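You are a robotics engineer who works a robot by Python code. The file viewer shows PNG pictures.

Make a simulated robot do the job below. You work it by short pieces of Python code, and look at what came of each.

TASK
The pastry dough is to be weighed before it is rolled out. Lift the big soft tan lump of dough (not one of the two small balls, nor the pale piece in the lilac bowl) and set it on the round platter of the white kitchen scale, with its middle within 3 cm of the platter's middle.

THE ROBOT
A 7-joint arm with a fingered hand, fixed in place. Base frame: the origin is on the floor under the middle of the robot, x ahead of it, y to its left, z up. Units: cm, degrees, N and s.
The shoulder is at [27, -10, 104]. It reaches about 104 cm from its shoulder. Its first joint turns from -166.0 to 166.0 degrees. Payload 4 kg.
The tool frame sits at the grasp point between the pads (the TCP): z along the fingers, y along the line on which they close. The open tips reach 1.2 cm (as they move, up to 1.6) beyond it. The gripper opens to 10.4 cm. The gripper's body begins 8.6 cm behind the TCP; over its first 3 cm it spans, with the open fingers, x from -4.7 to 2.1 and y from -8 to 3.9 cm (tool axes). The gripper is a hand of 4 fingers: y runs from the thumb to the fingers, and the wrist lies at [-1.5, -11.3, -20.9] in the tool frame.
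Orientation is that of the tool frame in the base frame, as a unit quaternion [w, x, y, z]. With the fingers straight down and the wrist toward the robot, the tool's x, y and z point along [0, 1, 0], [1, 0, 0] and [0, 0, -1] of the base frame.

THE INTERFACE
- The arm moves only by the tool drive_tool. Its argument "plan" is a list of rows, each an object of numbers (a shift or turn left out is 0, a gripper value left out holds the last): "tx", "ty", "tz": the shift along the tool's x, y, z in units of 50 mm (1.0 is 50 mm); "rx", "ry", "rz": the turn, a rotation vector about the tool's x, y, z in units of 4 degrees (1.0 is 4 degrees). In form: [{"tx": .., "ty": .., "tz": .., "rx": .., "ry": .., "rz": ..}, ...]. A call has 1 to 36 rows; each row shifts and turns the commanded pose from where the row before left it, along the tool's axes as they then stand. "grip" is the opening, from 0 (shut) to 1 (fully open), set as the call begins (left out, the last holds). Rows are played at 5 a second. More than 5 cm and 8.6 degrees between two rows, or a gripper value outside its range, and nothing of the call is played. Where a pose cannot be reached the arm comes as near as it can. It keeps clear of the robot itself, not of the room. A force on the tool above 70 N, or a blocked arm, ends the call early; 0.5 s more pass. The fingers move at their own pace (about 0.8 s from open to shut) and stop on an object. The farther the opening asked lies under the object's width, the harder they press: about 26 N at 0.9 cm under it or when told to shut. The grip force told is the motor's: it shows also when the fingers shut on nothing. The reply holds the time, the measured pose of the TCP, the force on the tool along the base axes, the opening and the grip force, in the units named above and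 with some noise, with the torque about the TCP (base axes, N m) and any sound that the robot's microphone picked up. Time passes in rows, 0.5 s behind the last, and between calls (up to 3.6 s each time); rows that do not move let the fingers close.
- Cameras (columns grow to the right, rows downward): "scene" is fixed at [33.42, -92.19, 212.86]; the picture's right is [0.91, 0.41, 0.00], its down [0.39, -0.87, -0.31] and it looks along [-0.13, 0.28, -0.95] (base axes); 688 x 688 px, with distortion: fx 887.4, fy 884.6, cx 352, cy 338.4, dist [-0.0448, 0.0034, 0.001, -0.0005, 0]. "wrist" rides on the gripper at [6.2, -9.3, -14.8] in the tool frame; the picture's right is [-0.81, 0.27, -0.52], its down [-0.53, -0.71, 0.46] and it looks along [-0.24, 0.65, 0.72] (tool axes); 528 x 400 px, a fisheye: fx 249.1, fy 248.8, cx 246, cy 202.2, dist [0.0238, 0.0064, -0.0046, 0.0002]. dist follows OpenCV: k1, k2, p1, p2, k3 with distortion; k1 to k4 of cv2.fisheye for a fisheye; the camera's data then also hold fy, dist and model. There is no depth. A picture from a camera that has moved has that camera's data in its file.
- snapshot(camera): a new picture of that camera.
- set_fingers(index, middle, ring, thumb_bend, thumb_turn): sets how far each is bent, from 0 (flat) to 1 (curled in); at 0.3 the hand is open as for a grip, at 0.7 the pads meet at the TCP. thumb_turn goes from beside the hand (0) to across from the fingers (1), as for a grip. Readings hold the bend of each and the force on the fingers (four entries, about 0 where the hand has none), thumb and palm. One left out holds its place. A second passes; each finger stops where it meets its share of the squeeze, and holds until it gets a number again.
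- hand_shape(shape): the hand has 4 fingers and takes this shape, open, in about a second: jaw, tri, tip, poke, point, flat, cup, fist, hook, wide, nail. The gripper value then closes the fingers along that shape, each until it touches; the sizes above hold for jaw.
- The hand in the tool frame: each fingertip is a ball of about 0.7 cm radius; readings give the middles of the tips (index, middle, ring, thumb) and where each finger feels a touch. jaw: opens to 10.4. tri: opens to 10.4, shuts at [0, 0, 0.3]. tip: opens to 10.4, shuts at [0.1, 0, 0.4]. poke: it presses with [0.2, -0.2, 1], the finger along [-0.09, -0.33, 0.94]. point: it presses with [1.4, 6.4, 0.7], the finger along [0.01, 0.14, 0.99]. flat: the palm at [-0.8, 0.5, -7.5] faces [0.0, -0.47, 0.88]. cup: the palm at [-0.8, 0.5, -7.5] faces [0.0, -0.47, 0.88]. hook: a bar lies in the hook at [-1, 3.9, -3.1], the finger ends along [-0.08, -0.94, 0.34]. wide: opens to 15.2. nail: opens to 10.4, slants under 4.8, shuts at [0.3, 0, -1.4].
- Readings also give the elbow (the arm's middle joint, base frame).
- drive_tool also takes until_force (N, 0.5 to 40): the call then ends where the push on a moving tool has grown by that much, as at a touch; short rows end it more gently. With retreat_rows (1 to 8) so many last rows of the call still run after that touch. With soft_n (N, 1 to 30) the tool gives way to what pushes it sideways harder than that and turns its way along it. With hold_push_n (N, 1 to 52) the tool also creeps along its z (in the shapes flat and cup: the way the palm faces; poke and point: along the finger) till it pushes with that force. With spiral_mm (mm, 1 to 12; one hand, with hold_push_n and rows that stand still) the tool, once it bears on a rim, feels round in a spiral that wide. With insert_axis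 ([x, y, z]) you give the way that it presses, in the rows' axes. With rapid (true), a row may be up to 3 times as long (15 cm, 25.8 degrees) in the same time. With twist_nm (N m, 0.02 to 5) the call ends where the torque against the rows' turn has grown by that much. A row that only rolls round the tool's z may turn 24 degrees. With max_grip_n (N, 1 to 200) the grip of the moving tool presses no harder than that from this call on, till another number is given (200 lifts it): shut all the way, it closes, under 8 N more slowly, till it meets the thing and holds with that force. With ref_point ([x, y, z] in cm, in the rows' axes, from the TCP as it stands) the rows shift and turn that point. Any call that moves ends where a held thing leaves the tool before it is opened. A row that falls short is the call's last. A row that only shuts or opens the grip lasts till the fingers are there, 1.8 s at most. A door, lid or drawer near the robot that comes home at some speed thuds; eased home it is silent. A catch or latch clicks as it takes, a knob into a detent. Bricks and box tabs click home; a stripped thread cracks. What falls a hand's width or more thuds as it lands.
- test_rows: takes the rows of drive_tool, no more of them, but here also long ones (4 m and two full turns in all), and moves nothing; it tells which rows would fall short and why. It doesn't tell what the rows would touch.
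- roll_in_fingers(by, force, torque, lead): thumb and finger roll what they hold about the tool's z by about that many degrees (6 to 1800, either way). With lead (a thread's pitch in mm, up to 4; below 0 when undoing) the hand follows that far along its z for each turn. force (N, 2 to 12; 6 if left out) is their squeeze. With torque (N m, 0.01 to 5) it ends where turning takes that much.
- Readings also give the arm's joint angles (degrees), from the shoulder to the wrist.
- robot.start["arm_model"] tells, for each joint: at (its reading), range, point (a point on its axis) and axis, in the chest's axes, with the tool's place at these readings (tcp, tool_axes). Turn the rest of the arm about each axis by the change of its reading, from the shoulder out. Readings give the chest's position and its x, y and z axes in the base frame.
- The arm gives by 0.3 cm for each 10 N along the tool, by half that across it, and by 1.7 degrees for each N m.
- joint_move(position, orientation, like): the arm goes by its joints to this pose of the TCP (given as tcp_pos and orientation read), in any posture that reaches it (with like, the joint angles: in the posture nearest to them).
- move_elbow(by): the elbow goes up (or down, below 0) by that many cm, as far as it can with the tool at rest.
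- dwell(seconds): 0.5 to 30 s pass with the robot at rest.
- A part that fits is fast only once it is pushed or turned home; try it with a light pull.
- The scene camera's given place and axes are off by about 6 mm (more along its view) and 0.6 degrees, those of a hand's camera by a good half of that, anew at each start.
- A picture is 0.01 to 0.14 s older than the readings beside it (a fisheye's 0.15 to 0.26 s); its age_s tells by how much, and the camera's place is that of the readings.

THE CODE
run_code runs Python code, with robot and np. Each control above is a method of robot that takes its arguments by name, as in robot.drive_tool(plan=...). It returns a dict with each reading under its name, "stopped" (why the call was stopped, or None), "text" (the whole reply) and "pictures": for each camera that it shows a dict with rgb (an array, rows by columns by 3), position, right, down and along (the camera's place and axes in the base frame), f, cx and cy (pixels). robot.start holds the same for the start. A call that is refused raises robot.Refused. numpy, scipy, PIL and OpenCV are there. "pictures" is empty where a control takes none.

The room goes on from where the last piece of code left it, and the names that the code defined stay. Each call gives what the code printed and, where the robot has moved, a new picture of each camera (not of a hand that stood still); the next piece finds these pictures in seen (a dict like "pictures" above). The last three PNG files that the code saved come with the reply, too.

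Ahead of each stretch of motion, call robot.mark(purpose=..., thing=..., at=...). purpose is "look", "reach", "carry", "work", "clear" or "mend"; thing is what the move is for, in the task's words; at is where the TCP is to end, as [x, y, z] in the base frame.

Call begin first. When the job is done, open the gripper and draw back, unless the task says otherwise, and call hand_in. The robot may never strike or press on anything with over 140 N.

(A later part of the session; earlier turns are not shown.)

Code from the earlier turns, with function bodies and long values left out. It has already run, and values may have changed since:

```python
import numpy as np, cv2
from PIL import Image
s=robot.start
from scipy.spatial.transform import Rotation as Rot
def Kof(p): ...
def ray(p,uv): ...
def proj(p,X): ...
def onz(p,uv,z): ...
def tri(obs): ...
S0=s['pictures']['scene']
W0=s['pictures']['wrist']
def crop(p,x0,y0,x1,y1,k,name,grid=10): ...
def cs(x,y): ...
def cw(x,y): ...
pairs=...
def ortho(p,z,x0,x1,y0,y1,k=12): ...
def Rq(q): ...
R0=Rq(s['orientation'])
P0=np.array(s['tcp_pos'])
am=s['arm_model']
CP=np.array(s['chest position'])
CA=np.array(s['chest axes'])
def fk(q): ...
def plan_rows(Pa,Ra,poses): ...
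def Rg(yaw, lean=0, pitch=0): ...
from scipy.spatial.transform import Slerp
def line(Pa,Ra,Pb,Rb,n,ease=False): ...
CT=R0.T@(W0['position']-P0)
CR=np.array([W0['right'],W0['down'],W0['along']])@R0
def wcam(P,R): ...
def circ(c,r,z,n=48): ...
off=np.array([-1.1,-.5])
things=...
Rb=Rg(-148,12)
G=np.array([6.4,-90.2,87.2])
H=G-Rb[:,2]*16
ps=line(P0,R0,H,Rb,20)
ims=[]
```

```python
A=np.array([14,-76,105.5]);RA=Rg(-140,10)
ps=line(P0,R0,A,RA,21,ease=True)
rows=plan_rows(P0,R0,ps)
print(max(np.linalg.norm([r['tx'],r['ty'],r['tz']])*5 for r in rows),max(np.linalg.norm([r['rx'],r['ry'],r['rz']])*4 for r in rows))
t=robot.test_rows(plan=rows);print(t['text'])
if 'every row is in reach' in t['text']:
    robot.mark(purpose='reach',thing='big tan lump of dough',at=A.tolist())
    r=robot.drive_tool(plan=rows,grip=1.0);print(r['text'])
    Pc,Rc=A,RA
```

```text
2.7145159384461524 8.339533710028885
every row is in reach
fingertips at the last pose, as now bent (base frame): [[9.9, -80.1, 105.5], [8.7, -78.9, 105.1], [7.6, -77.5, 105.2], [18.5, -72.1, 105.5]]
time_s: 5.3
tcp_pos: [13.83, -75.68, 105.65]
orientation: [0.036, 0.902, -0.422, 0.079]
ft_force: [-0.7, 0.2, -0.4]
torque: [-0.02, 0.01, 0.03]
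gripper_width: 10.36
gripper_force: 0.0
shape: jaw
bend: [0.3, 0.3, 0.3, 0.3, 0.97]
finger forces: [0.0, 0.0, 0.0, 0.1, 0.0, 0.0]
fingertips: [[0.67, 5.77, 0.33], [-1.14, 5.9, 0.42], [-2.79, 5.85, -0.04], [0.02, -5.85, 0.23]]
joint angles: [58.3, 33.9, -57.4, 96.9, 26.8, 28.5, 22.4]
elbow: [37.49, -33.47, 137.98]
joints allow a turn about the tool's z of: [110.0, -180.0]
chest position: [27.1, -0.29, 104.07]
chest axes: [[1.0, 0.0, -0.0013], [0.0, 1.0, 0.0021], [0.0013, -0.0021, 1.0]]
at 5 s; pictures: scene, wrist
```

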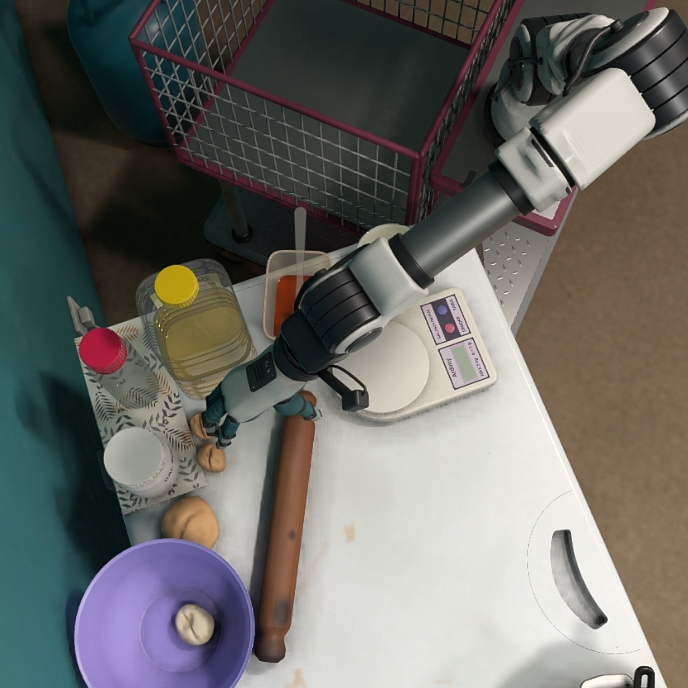

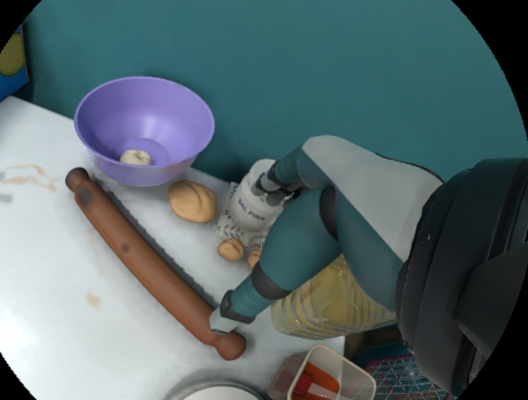

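```python
r1=r
W1=robot.snapshot(camera='wrist');print(W1['text']);rd1=W1;W1=W1['pictures']['wrist']
S1=robot.snapshot(camera='scene')['pictures']['scene']
print({k:v for k,v in W1.items() if k!='rgb'})
crop(W1,140,140,300,280,8,'a.png');crop(W1,0,60,240,330,5,'b.png');crop(S1,170,340,390,480,6,'c.png')
P1=np.array(rd1.get('tcp_pos',r1['tcp_pos']));R1=Rq(r1['orientation'])
for t in r1['fingertips']+[[6.2,-9.3,-14.8]]:
    X=P1+R1@np.array(t); print(t,proj(S1,X),proj(W1,X))
```

```text
taken
{'position': array([ 23.22, -72.64, 121.27]), 'right': array([-0.78,  0.5 ,  0.37]), 'down': array([ 0.26,  0.8 , -0.54]), 'along': array([-0.57, -0.33, -0.76]), 'f': 249.1, 'cx': 246.0, 'cy': 202.2, 'fy': 248.8, 'dist': array([ 0.02,  0.01, -0.  ,  0.  ]), 'model': 'fisheye', 'age_s': 0.2}
[0.67, 5.77, 0.33] [218.48 446.43] [256.22 193.97]
[-1.14, 5.9, 0.42] [214.76 433.74] [271.97 204.28]
[-2.79, 5.85, -0.04] [211.93 420.35] [288.84 211.97]
[0.02, -5.85, 0.23] [308.87 416.88] [218.88 325.81]
[6.2, -9.3, -14.8] [341.5  405.92] [564.43 556.21]
at 5 s; pictures: a.png, b.png, c.png
```

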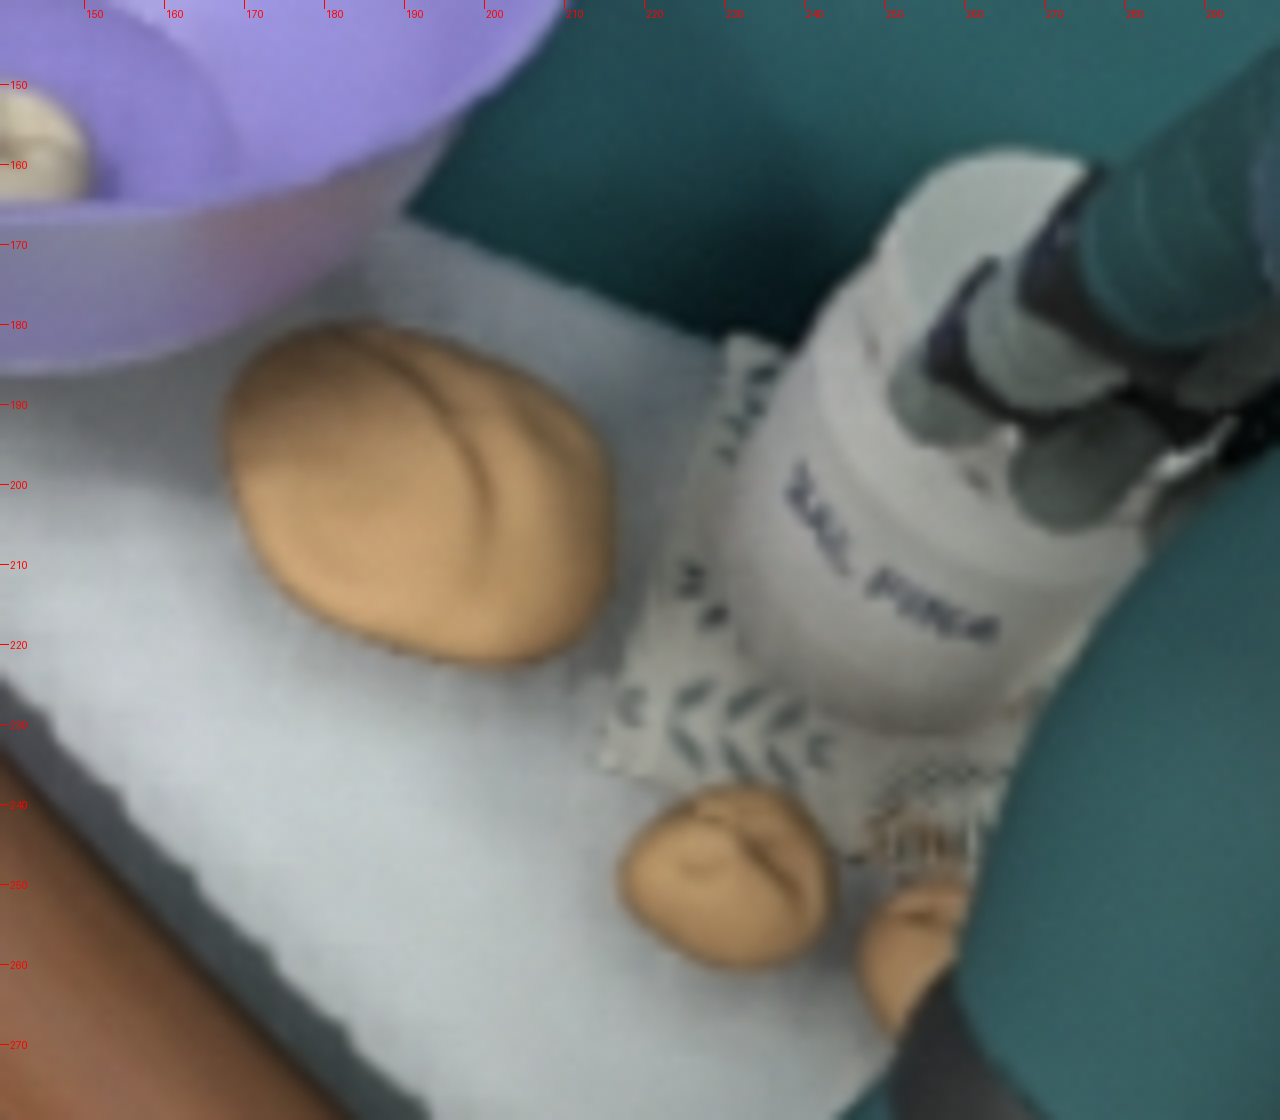

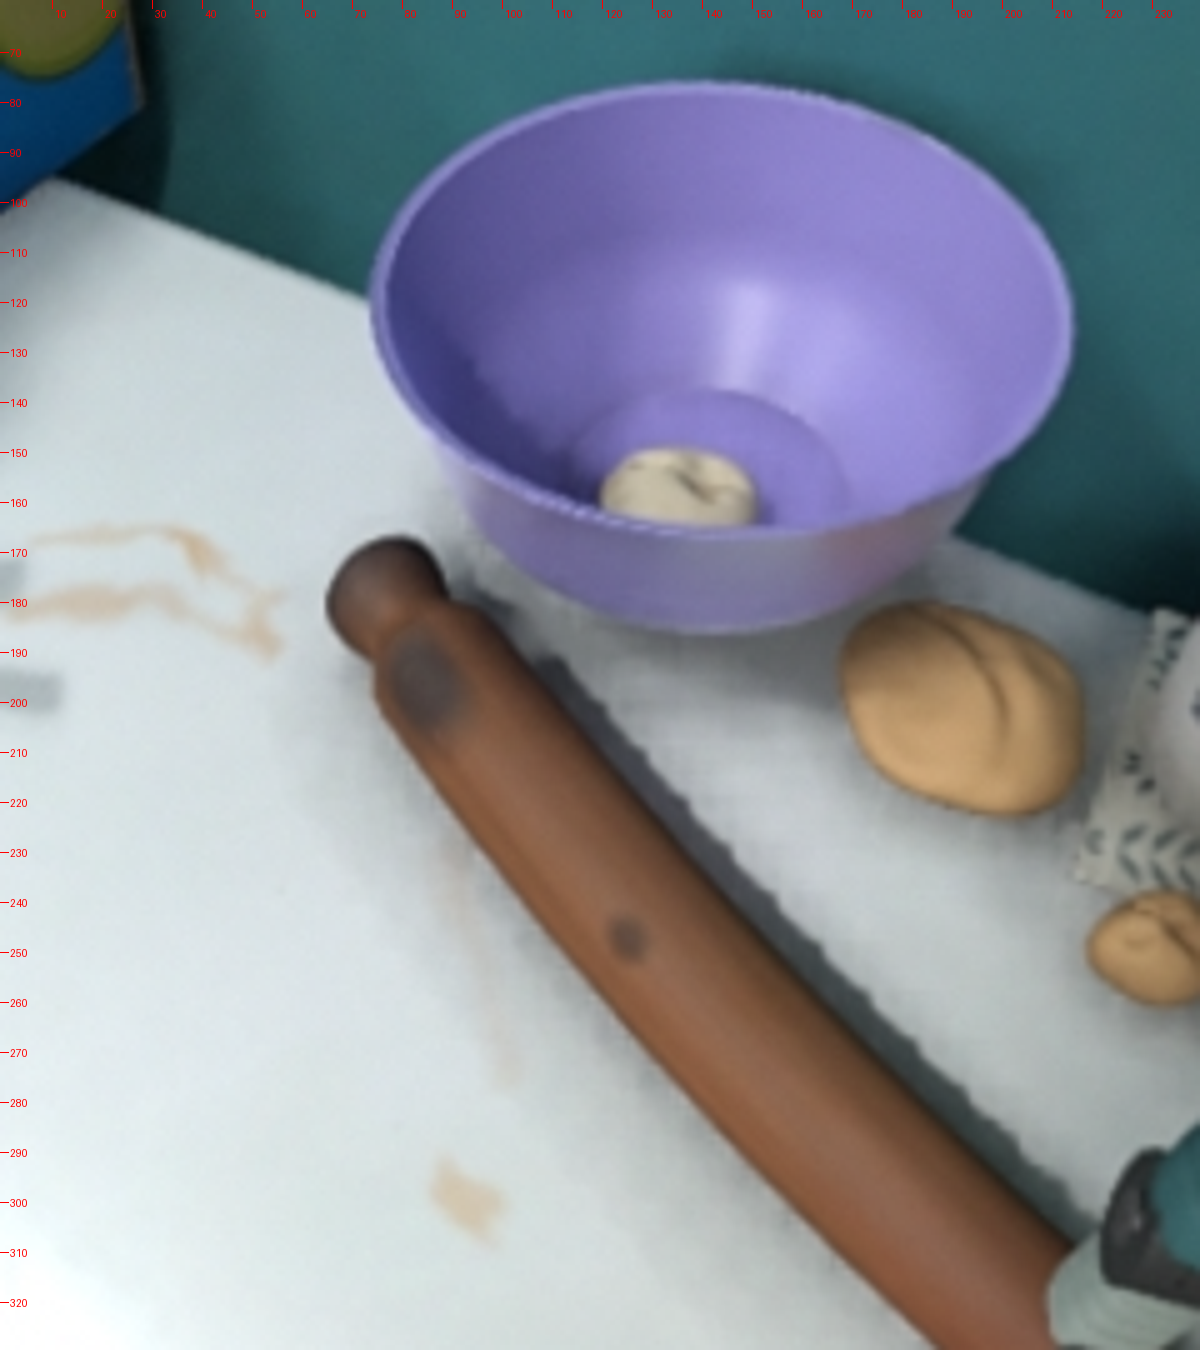

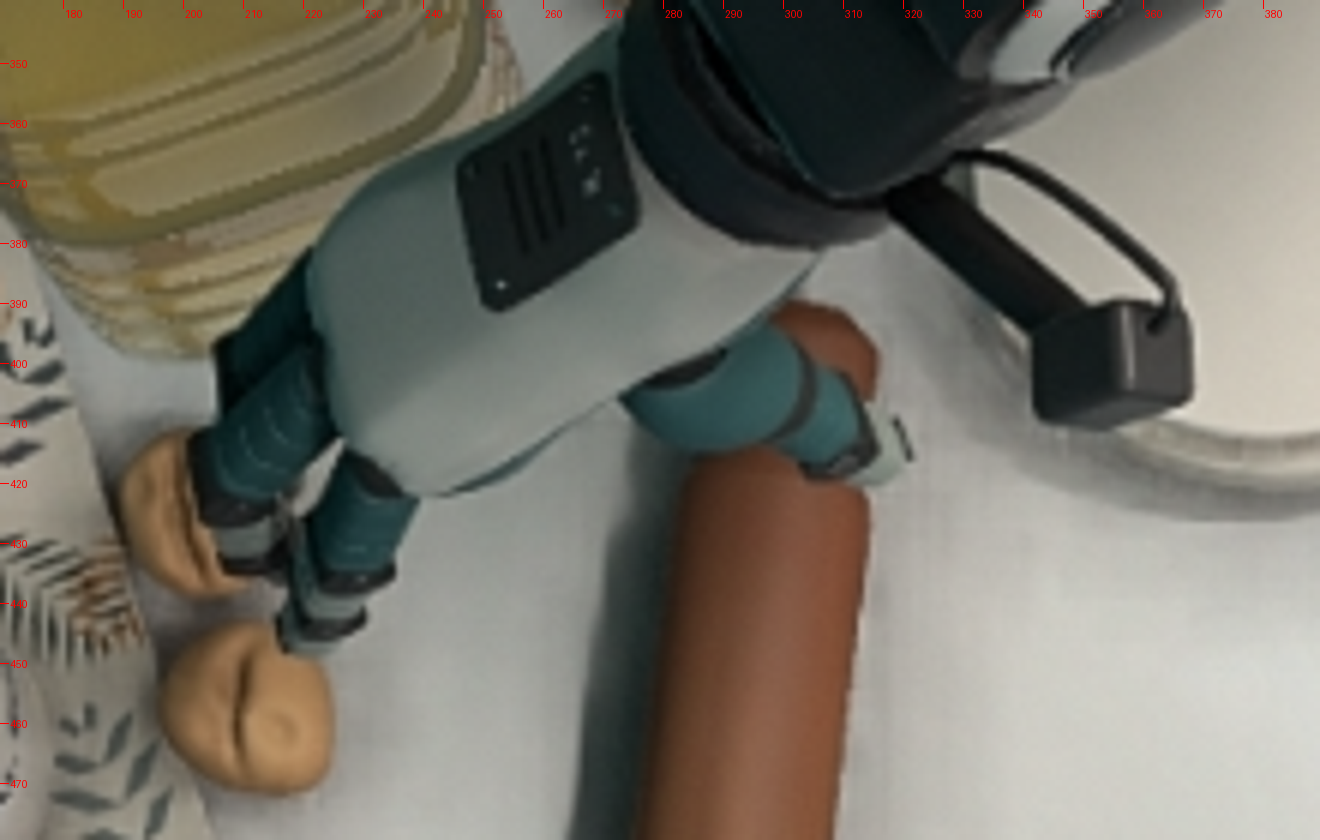

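```python
def tcp_from_cam(p):
    M=np.array([p['right'],p['down'],p['along']]);R=M.T@CR;U,_,V=np.linalg.svd(R);R=U@V
    return p['position']-R@CT,R
P1,R1=tcp_from_cam(W1);print(P1,CT,np.degrees(Rot.from_matrix(R1.T@RA).as_rotvec()))
crop(S0,100,410,240,560,8,'a.png');crop(S0,240,490,400,688,6,'b.png')
crop(W1,150,330,390,400,5,'c.png')
```

```text
[ 13.76 -75.91 105.67] [  6.24  -9.35 -14.74] [-0.02 -0.04 -0.01]
at 5 s; pictures: a.png, b.png, c.png
```

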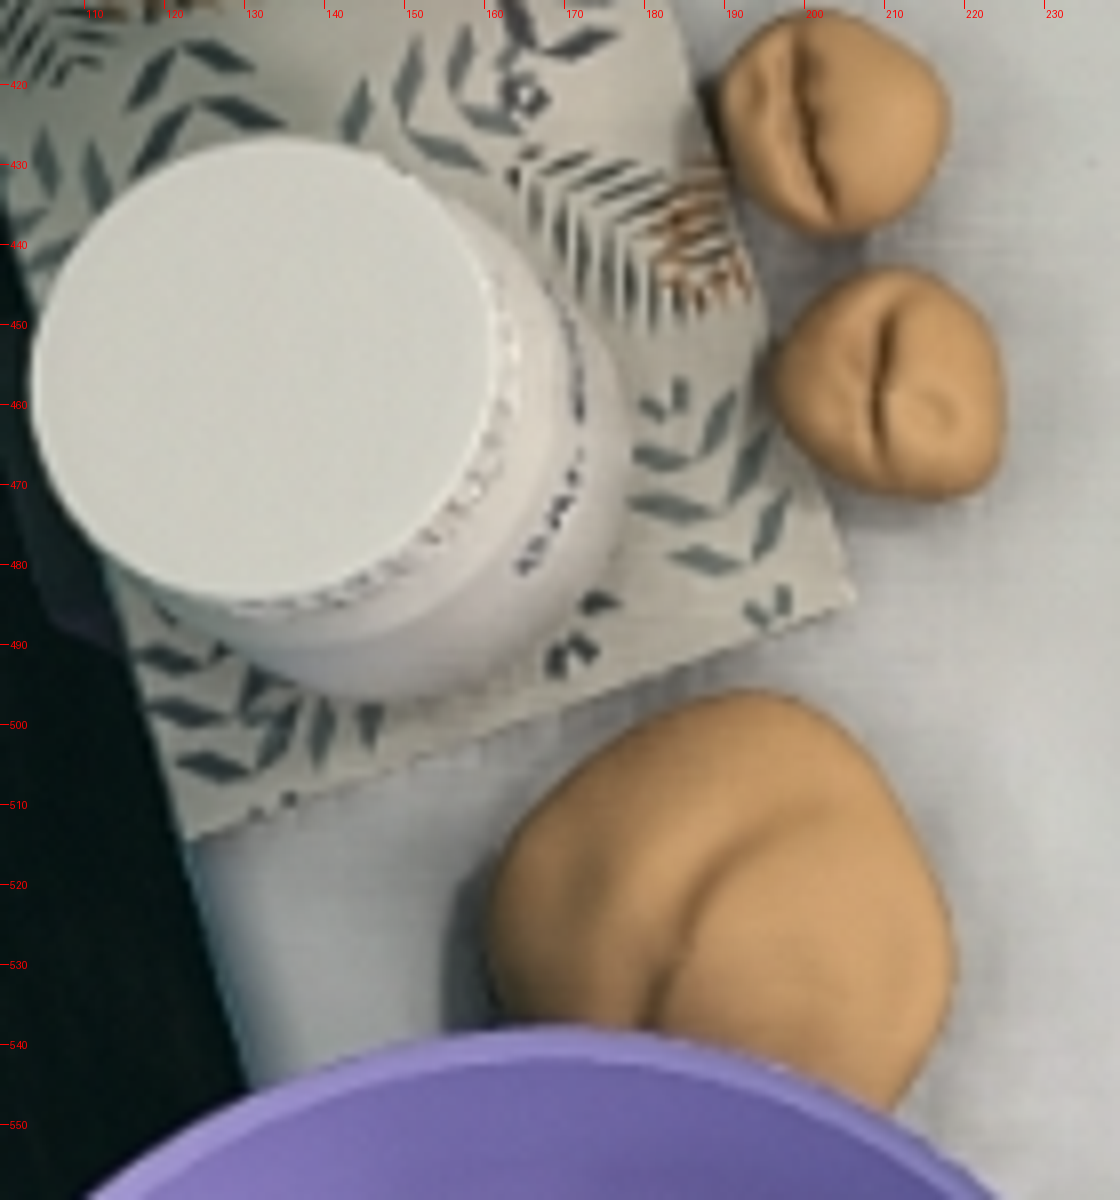

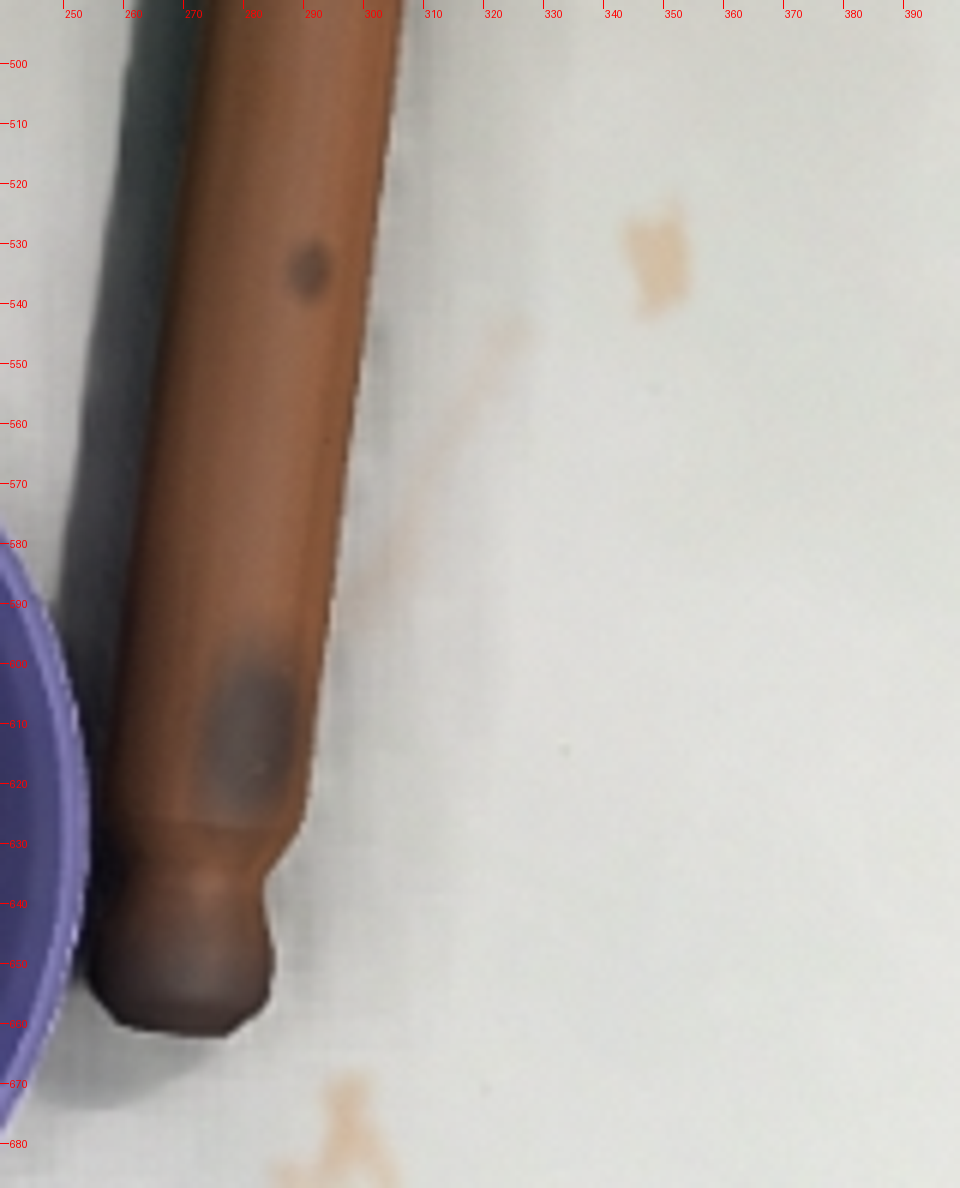

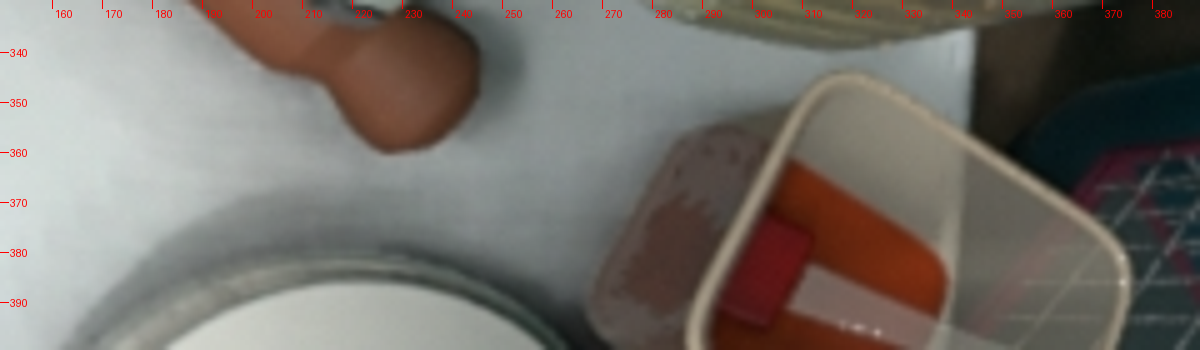

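```python
from scipy.optimize import least_squares
def px(x0,y0,k): return lambda x,y:(x0+x/k-.5,y0+y/k-.5)
sa=px(100,410,8);sb=px(240,490,6);wa=px(140,140,8);wb=px(0,60,5);wc=px(150,330,5)
def adj(p,e):
    q=dict(p);M=np.array([p['right'],p['down'],p['along']])
    q['position']=p['position']+M.T@e[:3]
    M2=Rot.from_rotvec(np.radians(e[3:])).as_matrix()@M
    q['right'],q['down'],q['along']=M2;return q
cams={'S':S0,'W0':W0,'W1':W1}
feats=[(1,{'S':sa(857,600),'W1':wa(597,770)}),(1,{'S':sa(187,842),'W1':wa(728,332)}),(1,{'S':sa(597,602),'W1':wa(712,618)}),(1,{'S':sa(570,655),'W1':wa(690,582)}),
 (1,{'S':sb(660,260),'W1':wb(467,1200)}),(1,{'S':sb(347,1100),'W1':wb(265,642)}),(0,{'S':sb(310,271),'W1':wb(628,938)}),(0,{'S':sb(252,740),'W1':wb(425,680)})]
feats+=[(0,{'S':cs(*a),'W0':cw(*b)}) for a,b in pairs]
ft=np.array(s['fingertips'])
known=[('W0',P0+R0@ft[0],(257,188.5),2),('W0',P0+R0@ft[1],(272.5,199),2),('W0',P0+R0@ft[3],(220,322),3),
 ('S',P0+R0@ft[2],(611.5,285),1.5),('S',P0+R0@ft[3],(532,231.5),2),('S',P1+R1@ft[0],(220.5,444),1.5),('S',P1+R1@ft[3],(315.5,414),2)]
def camset(x):
    C={};i=12
    for n,p in cams.items():
        if n=='S':C[n]=adj(p,x[:6])
        else:
            C[n]=adj(p,x[6:12]+np.r_[x[i:i+3],0,0,0]);i+=3
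    return C,i
def BA():
    X0=[tri([(cams[n],uv) for n,uv in o.items()])[0] for f,o in feats]
    nw=len(cams)-1
    x0=np.r_[np.zeros(12+3*nw),85.5,np.ravel(X0)]
    def res(x):
        C,i=camset(x);zt=x[i];X=x[i+1:].reshape(-1,3)
        r=[x[:3]/[.4,.4,.8],x[3:6]/.4,x[6:9]/.25,x[9:12]/.3,x[12:i]/.1]
        for (f,o),Xi in zip(feats,X):
            for n,uv in o.items(): r.append((proj(C[n],Xi)-uv)/.6)
            if f: r.append([(Xi[2]-zt)/.08])
        for n,Xk,uv,sg in known: r.append((proj(C[n],Xk)-uv)/sg)
        return np.concatenate(r)
    o=least_squares(res,x0,loss='soft_l1');C,i=camset(o.x)
    cov=np.linalg.inv(o.jac.T@o.jac);sd=np.sqrt(np.diag(cov))
    print('cost',o.cost,'errs',o.x[:i],'zt',o.x[i],sd[i]);print(np.c_[o.x[i+1:].reshape(-1,3),sd[i+1:].reshape(-1,3)])
    for n,Xk,uv,sg in known: print(n,proj(C[n],Xk)-uv)
    return C,o.x[i],o.x
C,zt,xx=BA()
```

```text
cost 7.288912140215055 errs [-0.08  0.11  0.53  0.15  0.41  0.38 -0.14  0.02 -0.07  0.58  0.05 -0.24
  0.02 -0.01  0.01 -0.04  0.01 -0.02] zt 85.31998453975169 0.4843916942718523
[[   5.94  -84.04   85.3     0.25    0.19    0.49]
 [  -2.84  -93.     85.33    0.32    0.23    0.49]
 [   1.73  -86.14   85.33    0.28    0.19    0.49]
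 [   1.74  -87.16   85.32    0.28    0.19    0.49]
 [  27.32  -81.61   85.31    0.14    0.17    0.49]
 [  28.91 -101.52   85.33    0.19    0.28    0.49]
 [  20.47  -85.56   89.49    0.16    0.18    0.49]
 [  23.77  -95.32   89.37    0.18    0.23    0.46]
 [  26.78  -43.24   87.78    0.11    0.11    0.36]
 [  31.35  -47.88   87.66    0.11    0.11    0.33]
 [  31.85  -48.37   87.75    0.11    0.11    0.32]
 [  36.45  -52.97   87.66    0.12    0.12    0.3 ]
 [  32.55  -56.87   87.62    0.12    0.12    0.31]
 [  27.98  -52.27   87.67    0.11    0.11    0.32]
 [  28.24  -48.51   87.77    0.11    0.11    0.33]]
W0 [0.04 0.39]
W0 [0.2  0.11]
W0 [ 1.04 -2.66]
S [-0.76 -0.34]
S [1.28 0.51]
S [2.51 0.2 ]
S [-1.58  1.01]
at 5 s; pictures: none, as the robot has not moved
```

```python
def hsv(p): return cv2.cvtColor(cv2.GaussianBlur(p['rgb'],(3,3),0),cv2.COLOR_RGB2HSV).astype(int)
def blob(mask,seed):
    n,l=cv2.connectedComponents(mask.astype(np.uint8));m=(l==l[seed[1],seed[0]]).astype(np.uint8)
    c=max(cv2.findContours(m,cv2.RETR_EXTERNAL,cv2.CHAIN_APPROX_NONE)[0],key=len);return c[:,0].astype(float)
def fitcirc(obs,x0):
    def res(x):
        return np.concatenate([np.linalg.norm(onz(p,uv,x[2])[:,:2]-x[:2],axis=1)-x[3] for p,uv in obs])
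    o=least_squares(res,x0);return o.x,np.std(o.fun)
sd_=px(60,400,4)
rimS=[sd_(*q) for q in [(57,945),(90,780),(200,640),(300,578),(440,552),(600,590),(720,720),(780,915),(745,1070),(105,1125)]]
rimW=[wb(*q) for q in [(370,300),(420,185),(550,105),(715,80),(900,118),(1030,220),(1074,325),(1040,420),(850,527),(700,540),(540,510),(420,420)]]
bowl,e=fitcirc([(C['S'],rimS),(C['W1'],rimW)],[12,-103,96,11]);print('bowl',bowl,e)
lidS=[sa(*q) for q in [(30,375),(100,212),(275,138),(420,190),(497,350),(430,520),(255,602),(100,540)]]
lidW=[wa(*q) for q in [(880,245),(915,190),(960,160),(1010,148),(1070,157),(905,305)]]
jar,e=fitcirc([(C['S'],lidS),(C['W1'],lidW)],[-2,-85,95,3.8]);print('jar lid',jar,e)
print('jar body S',[onz(C['S'],sa(*q),zt+.5) for q in [(628,450),(560,620),(400,700)]])
plS=[cs(*q) for q in [(73,575),(655,575),(365,297),(365,857),(160,378),(570,378),(160,775),(570,775)]]
plW=[wc(*q) for q in [(170,348),(260,297),(360,282),(470,300),(555,348)]]
plat,e=fitcirc([(C['S'],plS),(C['W1'],plW)],[22,-58,89,7]);print('platter',plat,e)
def dmask(p):
    h=hsv(p);return (h[...,0]>8)&(h[...,0]<24)&(h[...,1]>70)&(h[...,2]>60)
dS=blob(dmask(S0),(195,520));dW=blob(dmask(W1),(190,205))
# keep only the scene outline not hidden by the bowl
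keep=np.linalg.norm(onz(C['S'],dS,bowl[2])[:,:2]-bowl[:2],axis=1)>bowl[3]+.35
dS=dS[keep]
def fitell(obs,x0):
    def res(x):
        c=x[:3];Rz=Rot.from_euler('z',x[6],degrees=True).as_matrix();A=np.diag(1/x[3:6])@Rz.T;r=[]
        for p,uv in obs:
            d=ray(p,uv)@A.T;d/=np.linalg.norm(d,axis=1,keepdims=True);o=A@(p['position']-c)
            r.append((np.linalg.norm(o-d*(d@o)[:,None],axis=1)-1)*4)
        r.append([(x[2]-x[5]*.85-zt)*3]);return np.concatenate(r)
    o=least_squares(res,x0);return o.x,np.std(o.fun)
el,e=fitell([(C['S'],dS),(C['W1'],dW)],[7,-90,87.3,4,4.2,2.2,0]);print('dough',el,e)
im=ortho(C['S'],87.2,-10,25,-105,-75,28);im2=ortho(C['W1'],87.2,-10,25,-105,-75,28)
Image.fromarray(np.hstack([im,im2])).save('a.png')
```

```text
bowl [  11.86 -103.15   96.21   11.35] 0.13422987732795694
jar lid [ -2.45 -85.57  96.08   3.91] 0.09249461898120537
jar body S [array([  1.06, -83.48,  85.82]), array([  1.4 , -86.69,  85.82]), array([ -0.5 , -89.16,  85.82])]
platter [ 21.63 -58.89  90.96   6.9 ] 0.03327163554323469
dough [  6.91 -90.71  86.37   4.49   3.83   1.13 122.49] 0.1396676402276204
at 5 s; pictures: a.png
```

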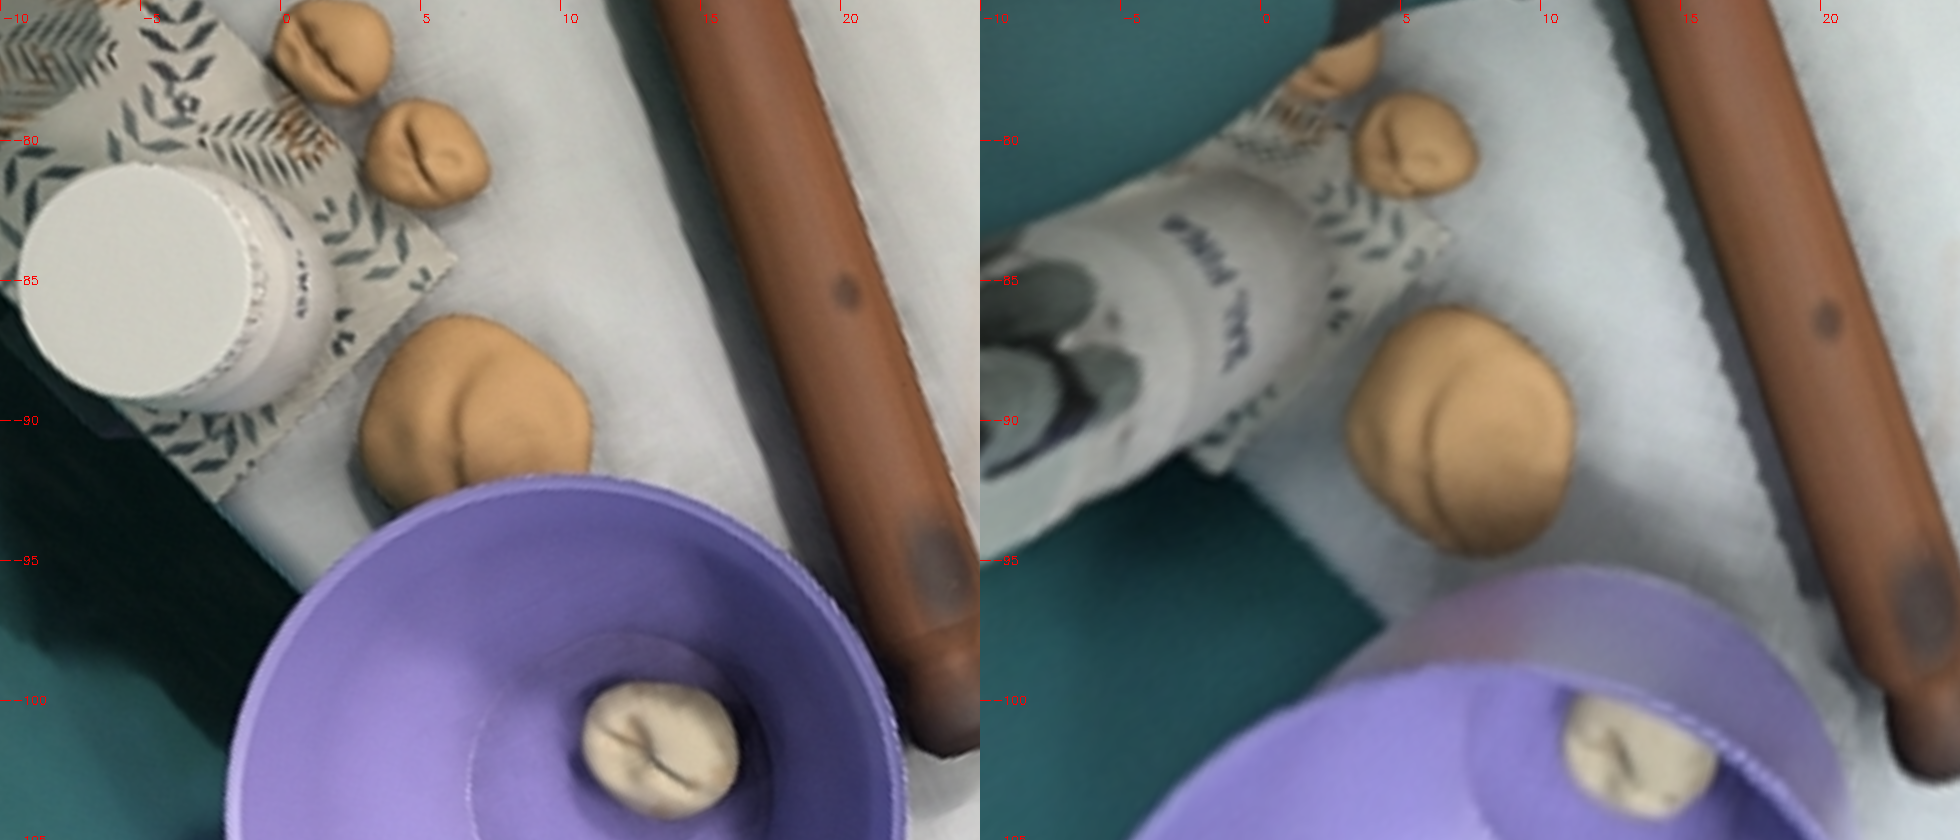

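```python
def totool(p,P,R):
    q=dict(p);q['position']=R.T@(p['position']-P)
    for k in('right','down','along'):q[k]=R.T@p[k]
    return q
T0=totool(C['S'],P0,R0);T1=totool(C['S'],P1,R1);TW=totool(C['W0'],P0,R0)
a0=px(490,130,6);a1=px(170,340,6);aw=px(190,110,4)
print('idx PIP',tri([(T1,a1(356,565)),(TW,aw(355,262))]))
print('idx DIP',tri([(T1,a1(332,620)),(TW,aw(300,297))]))
print('mid PIP',tri([(T0,a0(840,805)),(T1,a1(238,480))]))
print('ring PIP',tri([(T0,a0(768,858)),(T1,a1(255,368))]))
print('ring MCP',tri([(T0,a0(700,745)),(T1,a1(325,290))]))
print('idx MCP',tri([(T1,a1(385,470)),(TW,aw(465,195))]))
print('thumb IP',tri([(T1,a1(842,430)),(TW,aw(200,785))]))
print('thumb MP',tri([(T1,a1(775,385)),(TW,aw(330,680))]))
for n,u0,u1 in [('plate1',(550,362),(603,70)),('plate2',(672,485),(457,160)),('plate3',(615,610),(492,312)),('plate4',(492,490),(640,222))]:
    print(n,tri([(T0,a0(*u0)),(T1,a1(*u1))]))
for n,u0,u1 in [('plate1',(550,362),(640,222)),('plate2',(672,485),(492,312)),('plate3',(615,610),(457,160)),('plate4',(492,490),(603,70))]:
    print(n,tri([(T0,a0(*u0)),(T1,a1(*u1))]))
```

```text
idx PIP (array([ 0.98,  4.47, -3.38]), [0.12770751943158729, 0.1277075194315899])
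idx DIP (array([ 0.88,  5.4 , -0.96]), [0.1960330068910902, 0.1960330068910988])
mid PIP (array([-1.05,  6.45, -3.99]), [0.11556776853713512, 0.11556776853713444])
ring PIP (array([-3.07,  5.52, -4.53]), [0.017523546212587674, 0.01752354621258861])
ring MCP (array([-2.84,  3.33, -7.56]), [0.22705654571311193, 0.2270565457131139])
idx MCP (array([ 0.92,  3.23, -6.86]), [0.06128203761689437, 0.06128203761689498])
thumb IP (array([ 0.62, -5.47, -2.81]), [0.07159094294284805, 0.07159094294284406])
thumb MP (array([ 0.48, -4.39, -5.25]), [0.007164702809580685, 0.007164702809582812])
plate1 (array([ -1.3 ,  -2.91, -16.48]), [0.06126283917546129, 0.06126283917546182])
plate2 (array([ -1.45,   0.14, -14.22]), [0.009710658117790875, 0.009710658117792646])
plate3 (array([-1.16,  0.48, -8.26]), [0.002416413134839162, 0.0024164131348379863])
plate4 (array([ -1.04,  -2.76, -10.68]), [0.040278381436533846, 0.04027838143653416])
plate1 (array([  0.39,  -2.82, -13.59]), [0.03779425080040365, 0.037794250800404355])
plate2 (array([  0.26,   0.34, -11.22]), [0.0176324820671863, 0.017632482067186574])
plate3 (array([ -2.88,   0.28, -11.46]), [0.029978563464121696, 0.029978563464121828])
plate4 (array([ -2.74,  -2.86, -13.75]), [0.06442592380337293, 0.06442592380337304])
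at 5 s; pictures: none, as the robot has not moved
```

```python
def caps(a,b,ra,rb,n=7):
    a=np.array(a,float);b=np.array(b,float);return [np.r_[a+(b-a)*t,ra+(rb-ra)*t] for t in np.linspace(0,1,n)]
HM=[]
for mcp,pip,dip,tip in [((0.95,2.9,-7.2),(0.95,5.4,-3.9),(0.8,5.9,-1.4),(.67,5.77,.33)),((-1.2,3.1,-7.6),(-1.15,6.0,-4.2),(-1.15,6.3,-1.5),(-1.14,5.9,.42)),((-3.3,2.9,-7.6),(-3.15,5.6,-4.4),(-2.95,6.0,-1.8),(-2.79,5.85,-.04))]:
    HM+=caps(mcp,pip,1.0,.95)+caps(pip,dip,.95,.8)+caps(dip,tip,.8,.7,4)
HM+=caps((0.3,-2.2,-9.0),(.35,-4.4,-5.3),1.6,1.3)+caps((.35,-4.4,-5.3),(.25,-5.5,-2.7),1.1,1.0,4)+caps((.25,-5.5,-2.7),(0.02,-5.85,.23),.95,.75,5)
for x in(-3.2,-1.3,0.6): HM+=caps((x,2.3,-8.1),(x,-4.6,-12.6),1.5,1.6,10)
ax=np.array([0,.603,.798])
for t in np.linspace(0,1,4): HM.append(np.r_[np.array([-1.3,-6.0,-14.2])*(1-t)+np.array([-1.5,-11.3,-20.9])*t,3.4+1.3*t])
HM+=caps((6.2,-9.3,-14.8),(6.6,-10.6,-16.3),1.9,1.9,2)
HM=np.array(HM)
def overlay(p,img,x0,y0,x1,y1,k):
    im=np.array(Image.fromarray(img[y0:y1,x0:x1]).resize(((x1-x0)*k,(y1-y0)*k),Image.BICUBIC))
    for h in HM:
        d=np.linalg.norm(h[:3]-p['position'])
        if d<h[3]*2.5: continue
        uv=proj(p,h[:3]);cv2.circle(im,(int((uv[0]-x0+.5)*k),int((uv[1]-y0+.5)*k)),int(h[3]/d*p['f']*k),(255,255,0),1)
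    return im
Image.fromarray(overlay(T0,S0['rgb'],490,130,660,310,6)).save('a.png')
Image.fromarray(overlay(T1,S1['rgb'],170,320,390,480,6)).save('b.png')
Image.fromarray(overlay(TW,W0['rgb'],190,110,450,360,4)).save('c.png')
```

```text
at 5 s; pictures: a.png, b.png, c.png
```

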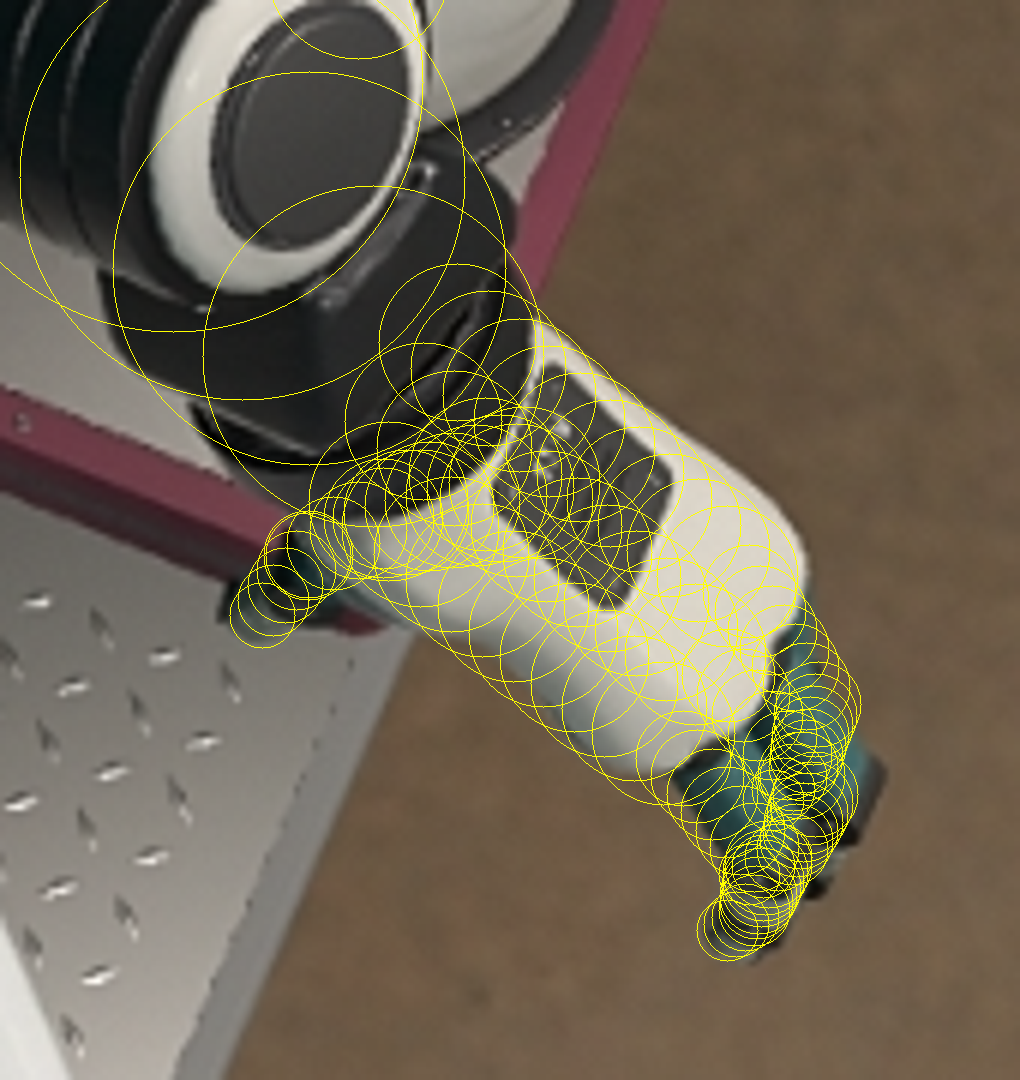

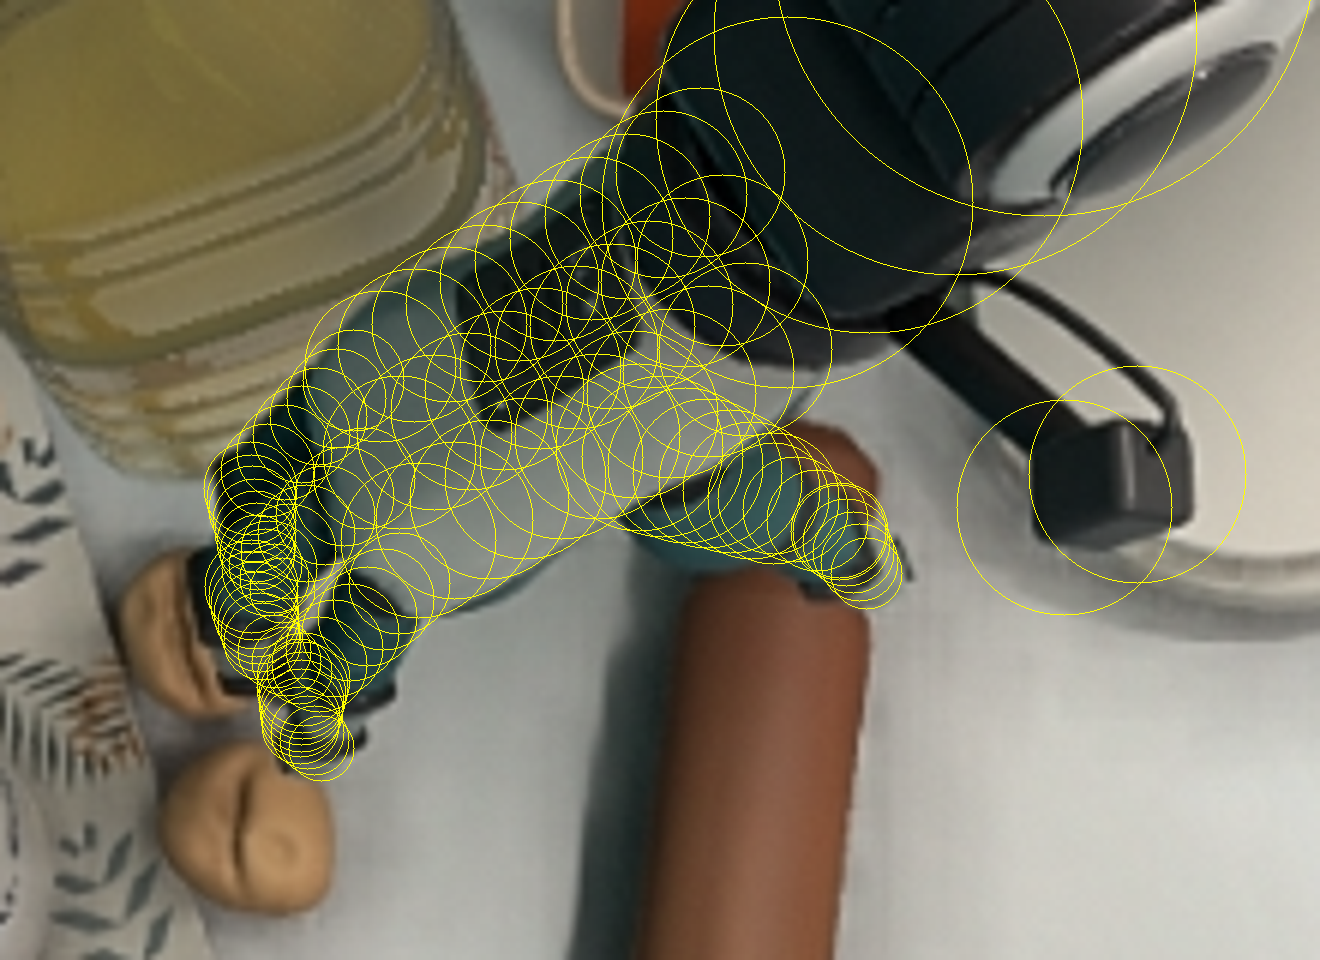

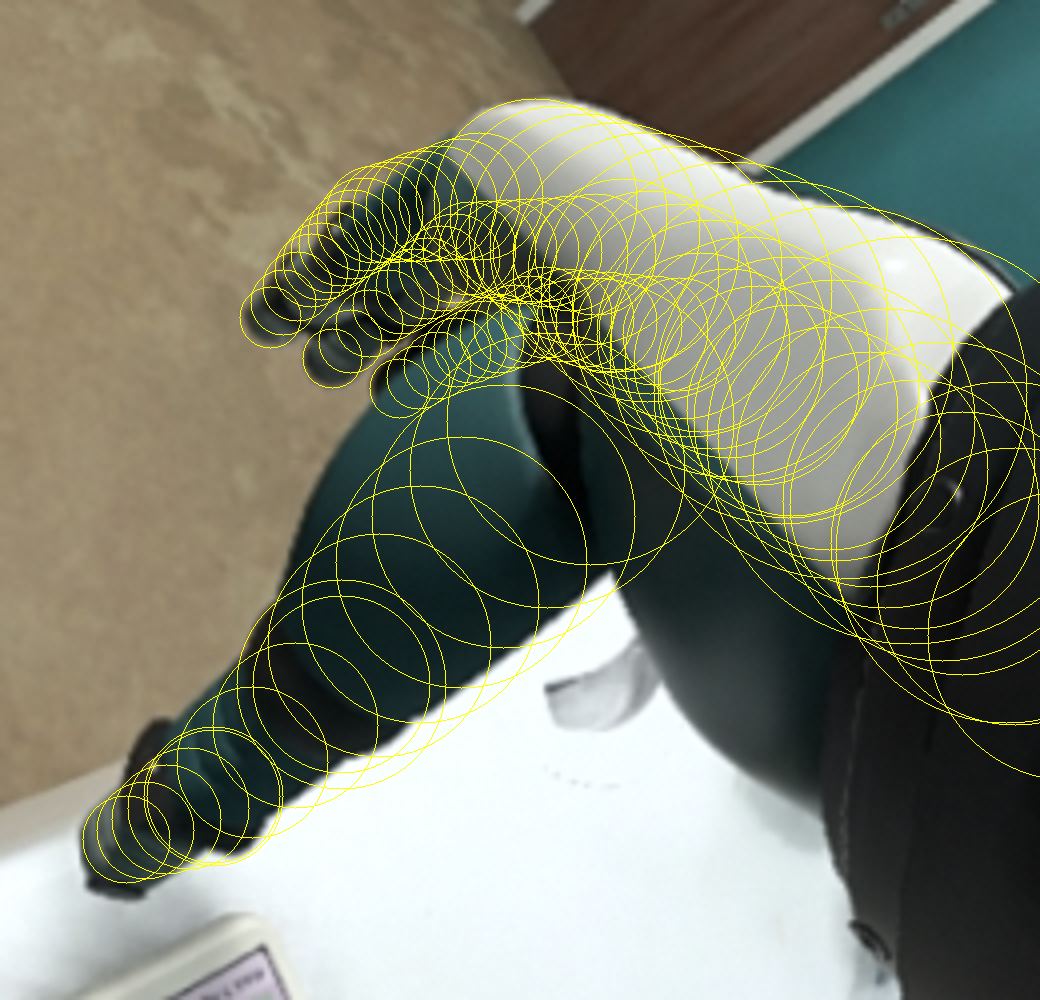

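```python
def handmodel(dy=0):
    H=[]
    for mcp,pip,dip,tip in [((1.1,2.9,-7.2),(1.2,5.0,-3.7),(1.0,5.6,-1.3),(.67,5.77,.33)),((-1.2,3.3,-7.6),(-1.15,6.4,-4.0),(-1.15,6.5,-1.4),(-1.14,5.9,.42)),((-3.3,2.9,-7.6),(-3.15,5.7,-4.4),(-2.95,6.1,-1.8),(-2.79,5.85,-.04))]:
        pip=np.array(pip)-[0,dy*.35,0];dip=np.array(dip)-[0,dy*.7,0];tip=np.array(tip)-[0,dy,0]
        H+=caps(mcp,pip,1.0,.95)+caps(pip,dip,.95,.8)+caps(dip,tip,.8,.7,4)
    H+=caps((0.5,-1.8,-8.5),(.45,-4.3+dy*.4,-5.3),1.7,1.3)+caps((.45,-4.3+dy*.4,-5.3),(.4,-5.4+dy*.7,-2.7),1.1,1.05,4)+caps((.4,-5.4+dy*.7,-2.7),(0.02,-5.85+dy,.23),.95,.8,5)
    for x in(-3.15,-1.3,0.7): H+=caps((x,2.3,-8.1),(x,-4.6,-12.6),1.5,1.6,10)+caps((x,-2,-9.5),(x,-5,-11),1.5,1.6,4)
    for t in np.linspace(0,1,4): H.append(np.r_[np.array([-1.3,-6.0,-14.2])*(1-t)+np.array([-1.5,-11.3,-20.9])*t,3.4+1.3*t])
    H+=caps((6.2,-9.3,-14.8),(6.6,-10.6,-16.3),1.7,1.7,2)
    return np.array(H)
def dists(P,R,H):
    X=P+H[:,:3]@R.T;rad=H[:,3]
    zz=np.linspace(0,1,60);prof=np.c_[5.8+(bowl[3]-5.8)*zz**.55,zt+(bowl[2]-zt)*zz]
    rr=np.linalg.norm(X[:,:2]-bowl[:2],axis=1)
    db=np.min(np.hypot(rr[:,None]-prof[:,0],X[:,2:3]-prof[:,1]),axis=1)
    ins=(X[:,2]<bowl[2])&(rr<np.interp(X[:,2],prof[:,1],prof[:,0]));db=np.where(ins,-db,db)-rad
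    rj=np.linalg.norm(X[:,:2]-jar[:2],axis=1)
    def cyl(r,top):
        a=rj-r;b=X[:,2]-top;return np.where((a>0)&(b>0),np.hypot(a,b),np.maximum(a,b))
    dj=np.minimum(cyl(jar[3]+.05,jar[2]),cyl(4.3,jar[2]-2.3))-rad
    return db.min(),dj.min()
D=np.array([7.0,-90.6]);H0=handmodel(0.3)
out=[]
for yaw in range(-175,-114,5):
    best=None
    for lean in range(0,27,2):
        for ox in (0,.25,.5,.75):
          for oy in (0,):
            R=Rg(yaw,lean);Rf=Rg(yaw);low=(ft@R.T)[:,2].min()
            P=np.r_[D,zt+1.1-low]+Rf[:,0]*(ox-.3*np.sin(np.radians(lean)))+Rf[:,1]*oy
            d=dists(P,R,H0)
            if best is None or min(d)>best[0]: best=(min(d),yaw,lean,ox,oy,d)
    print(np.round(best[:5],2),np.round(best[5],2))
```

```text
[  -0.65 -175.      4.      0.75    0.  ] [-0.54 -0.65]
[  -0.45 -170.      4.      0.75    0.  ] [-0.37 -0.45]
[  -0.2  -165.      4.      0.75    0.  ] [-0.2  -0.15]
[   0.07 -160.      6.      0.75    0.  ] [0.16 0.07]
[   0.32 -155.      8.      0.75    0.  ] [0.42 0.32]
[   0.47 -150.     10.      0.75    0.  ] [0.64 0.47]
[   0.5  -145.     10.      0.75    0.  ] [0.5  0.59]
[   0.5  -140.      8.      0.25    0.  ] [0.51 0.5 ]
[   0.39 -135.     12.      0.75    0.  ] [0.39 0.49]
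[   0.38 -130.     10.      0.25    0.  ] [0.38 0.48]
[   0.31 -125.     10.      0.      0.  ] [0.31 0.43]
[   0.07 -120.     12.      0.      0.  ] [0.07 0.07]
[  -0.29 -115.     12.      0.      0.  ] [-0.29 -0.04]
at 5 s; pictures: none, as the robot has not moved
```

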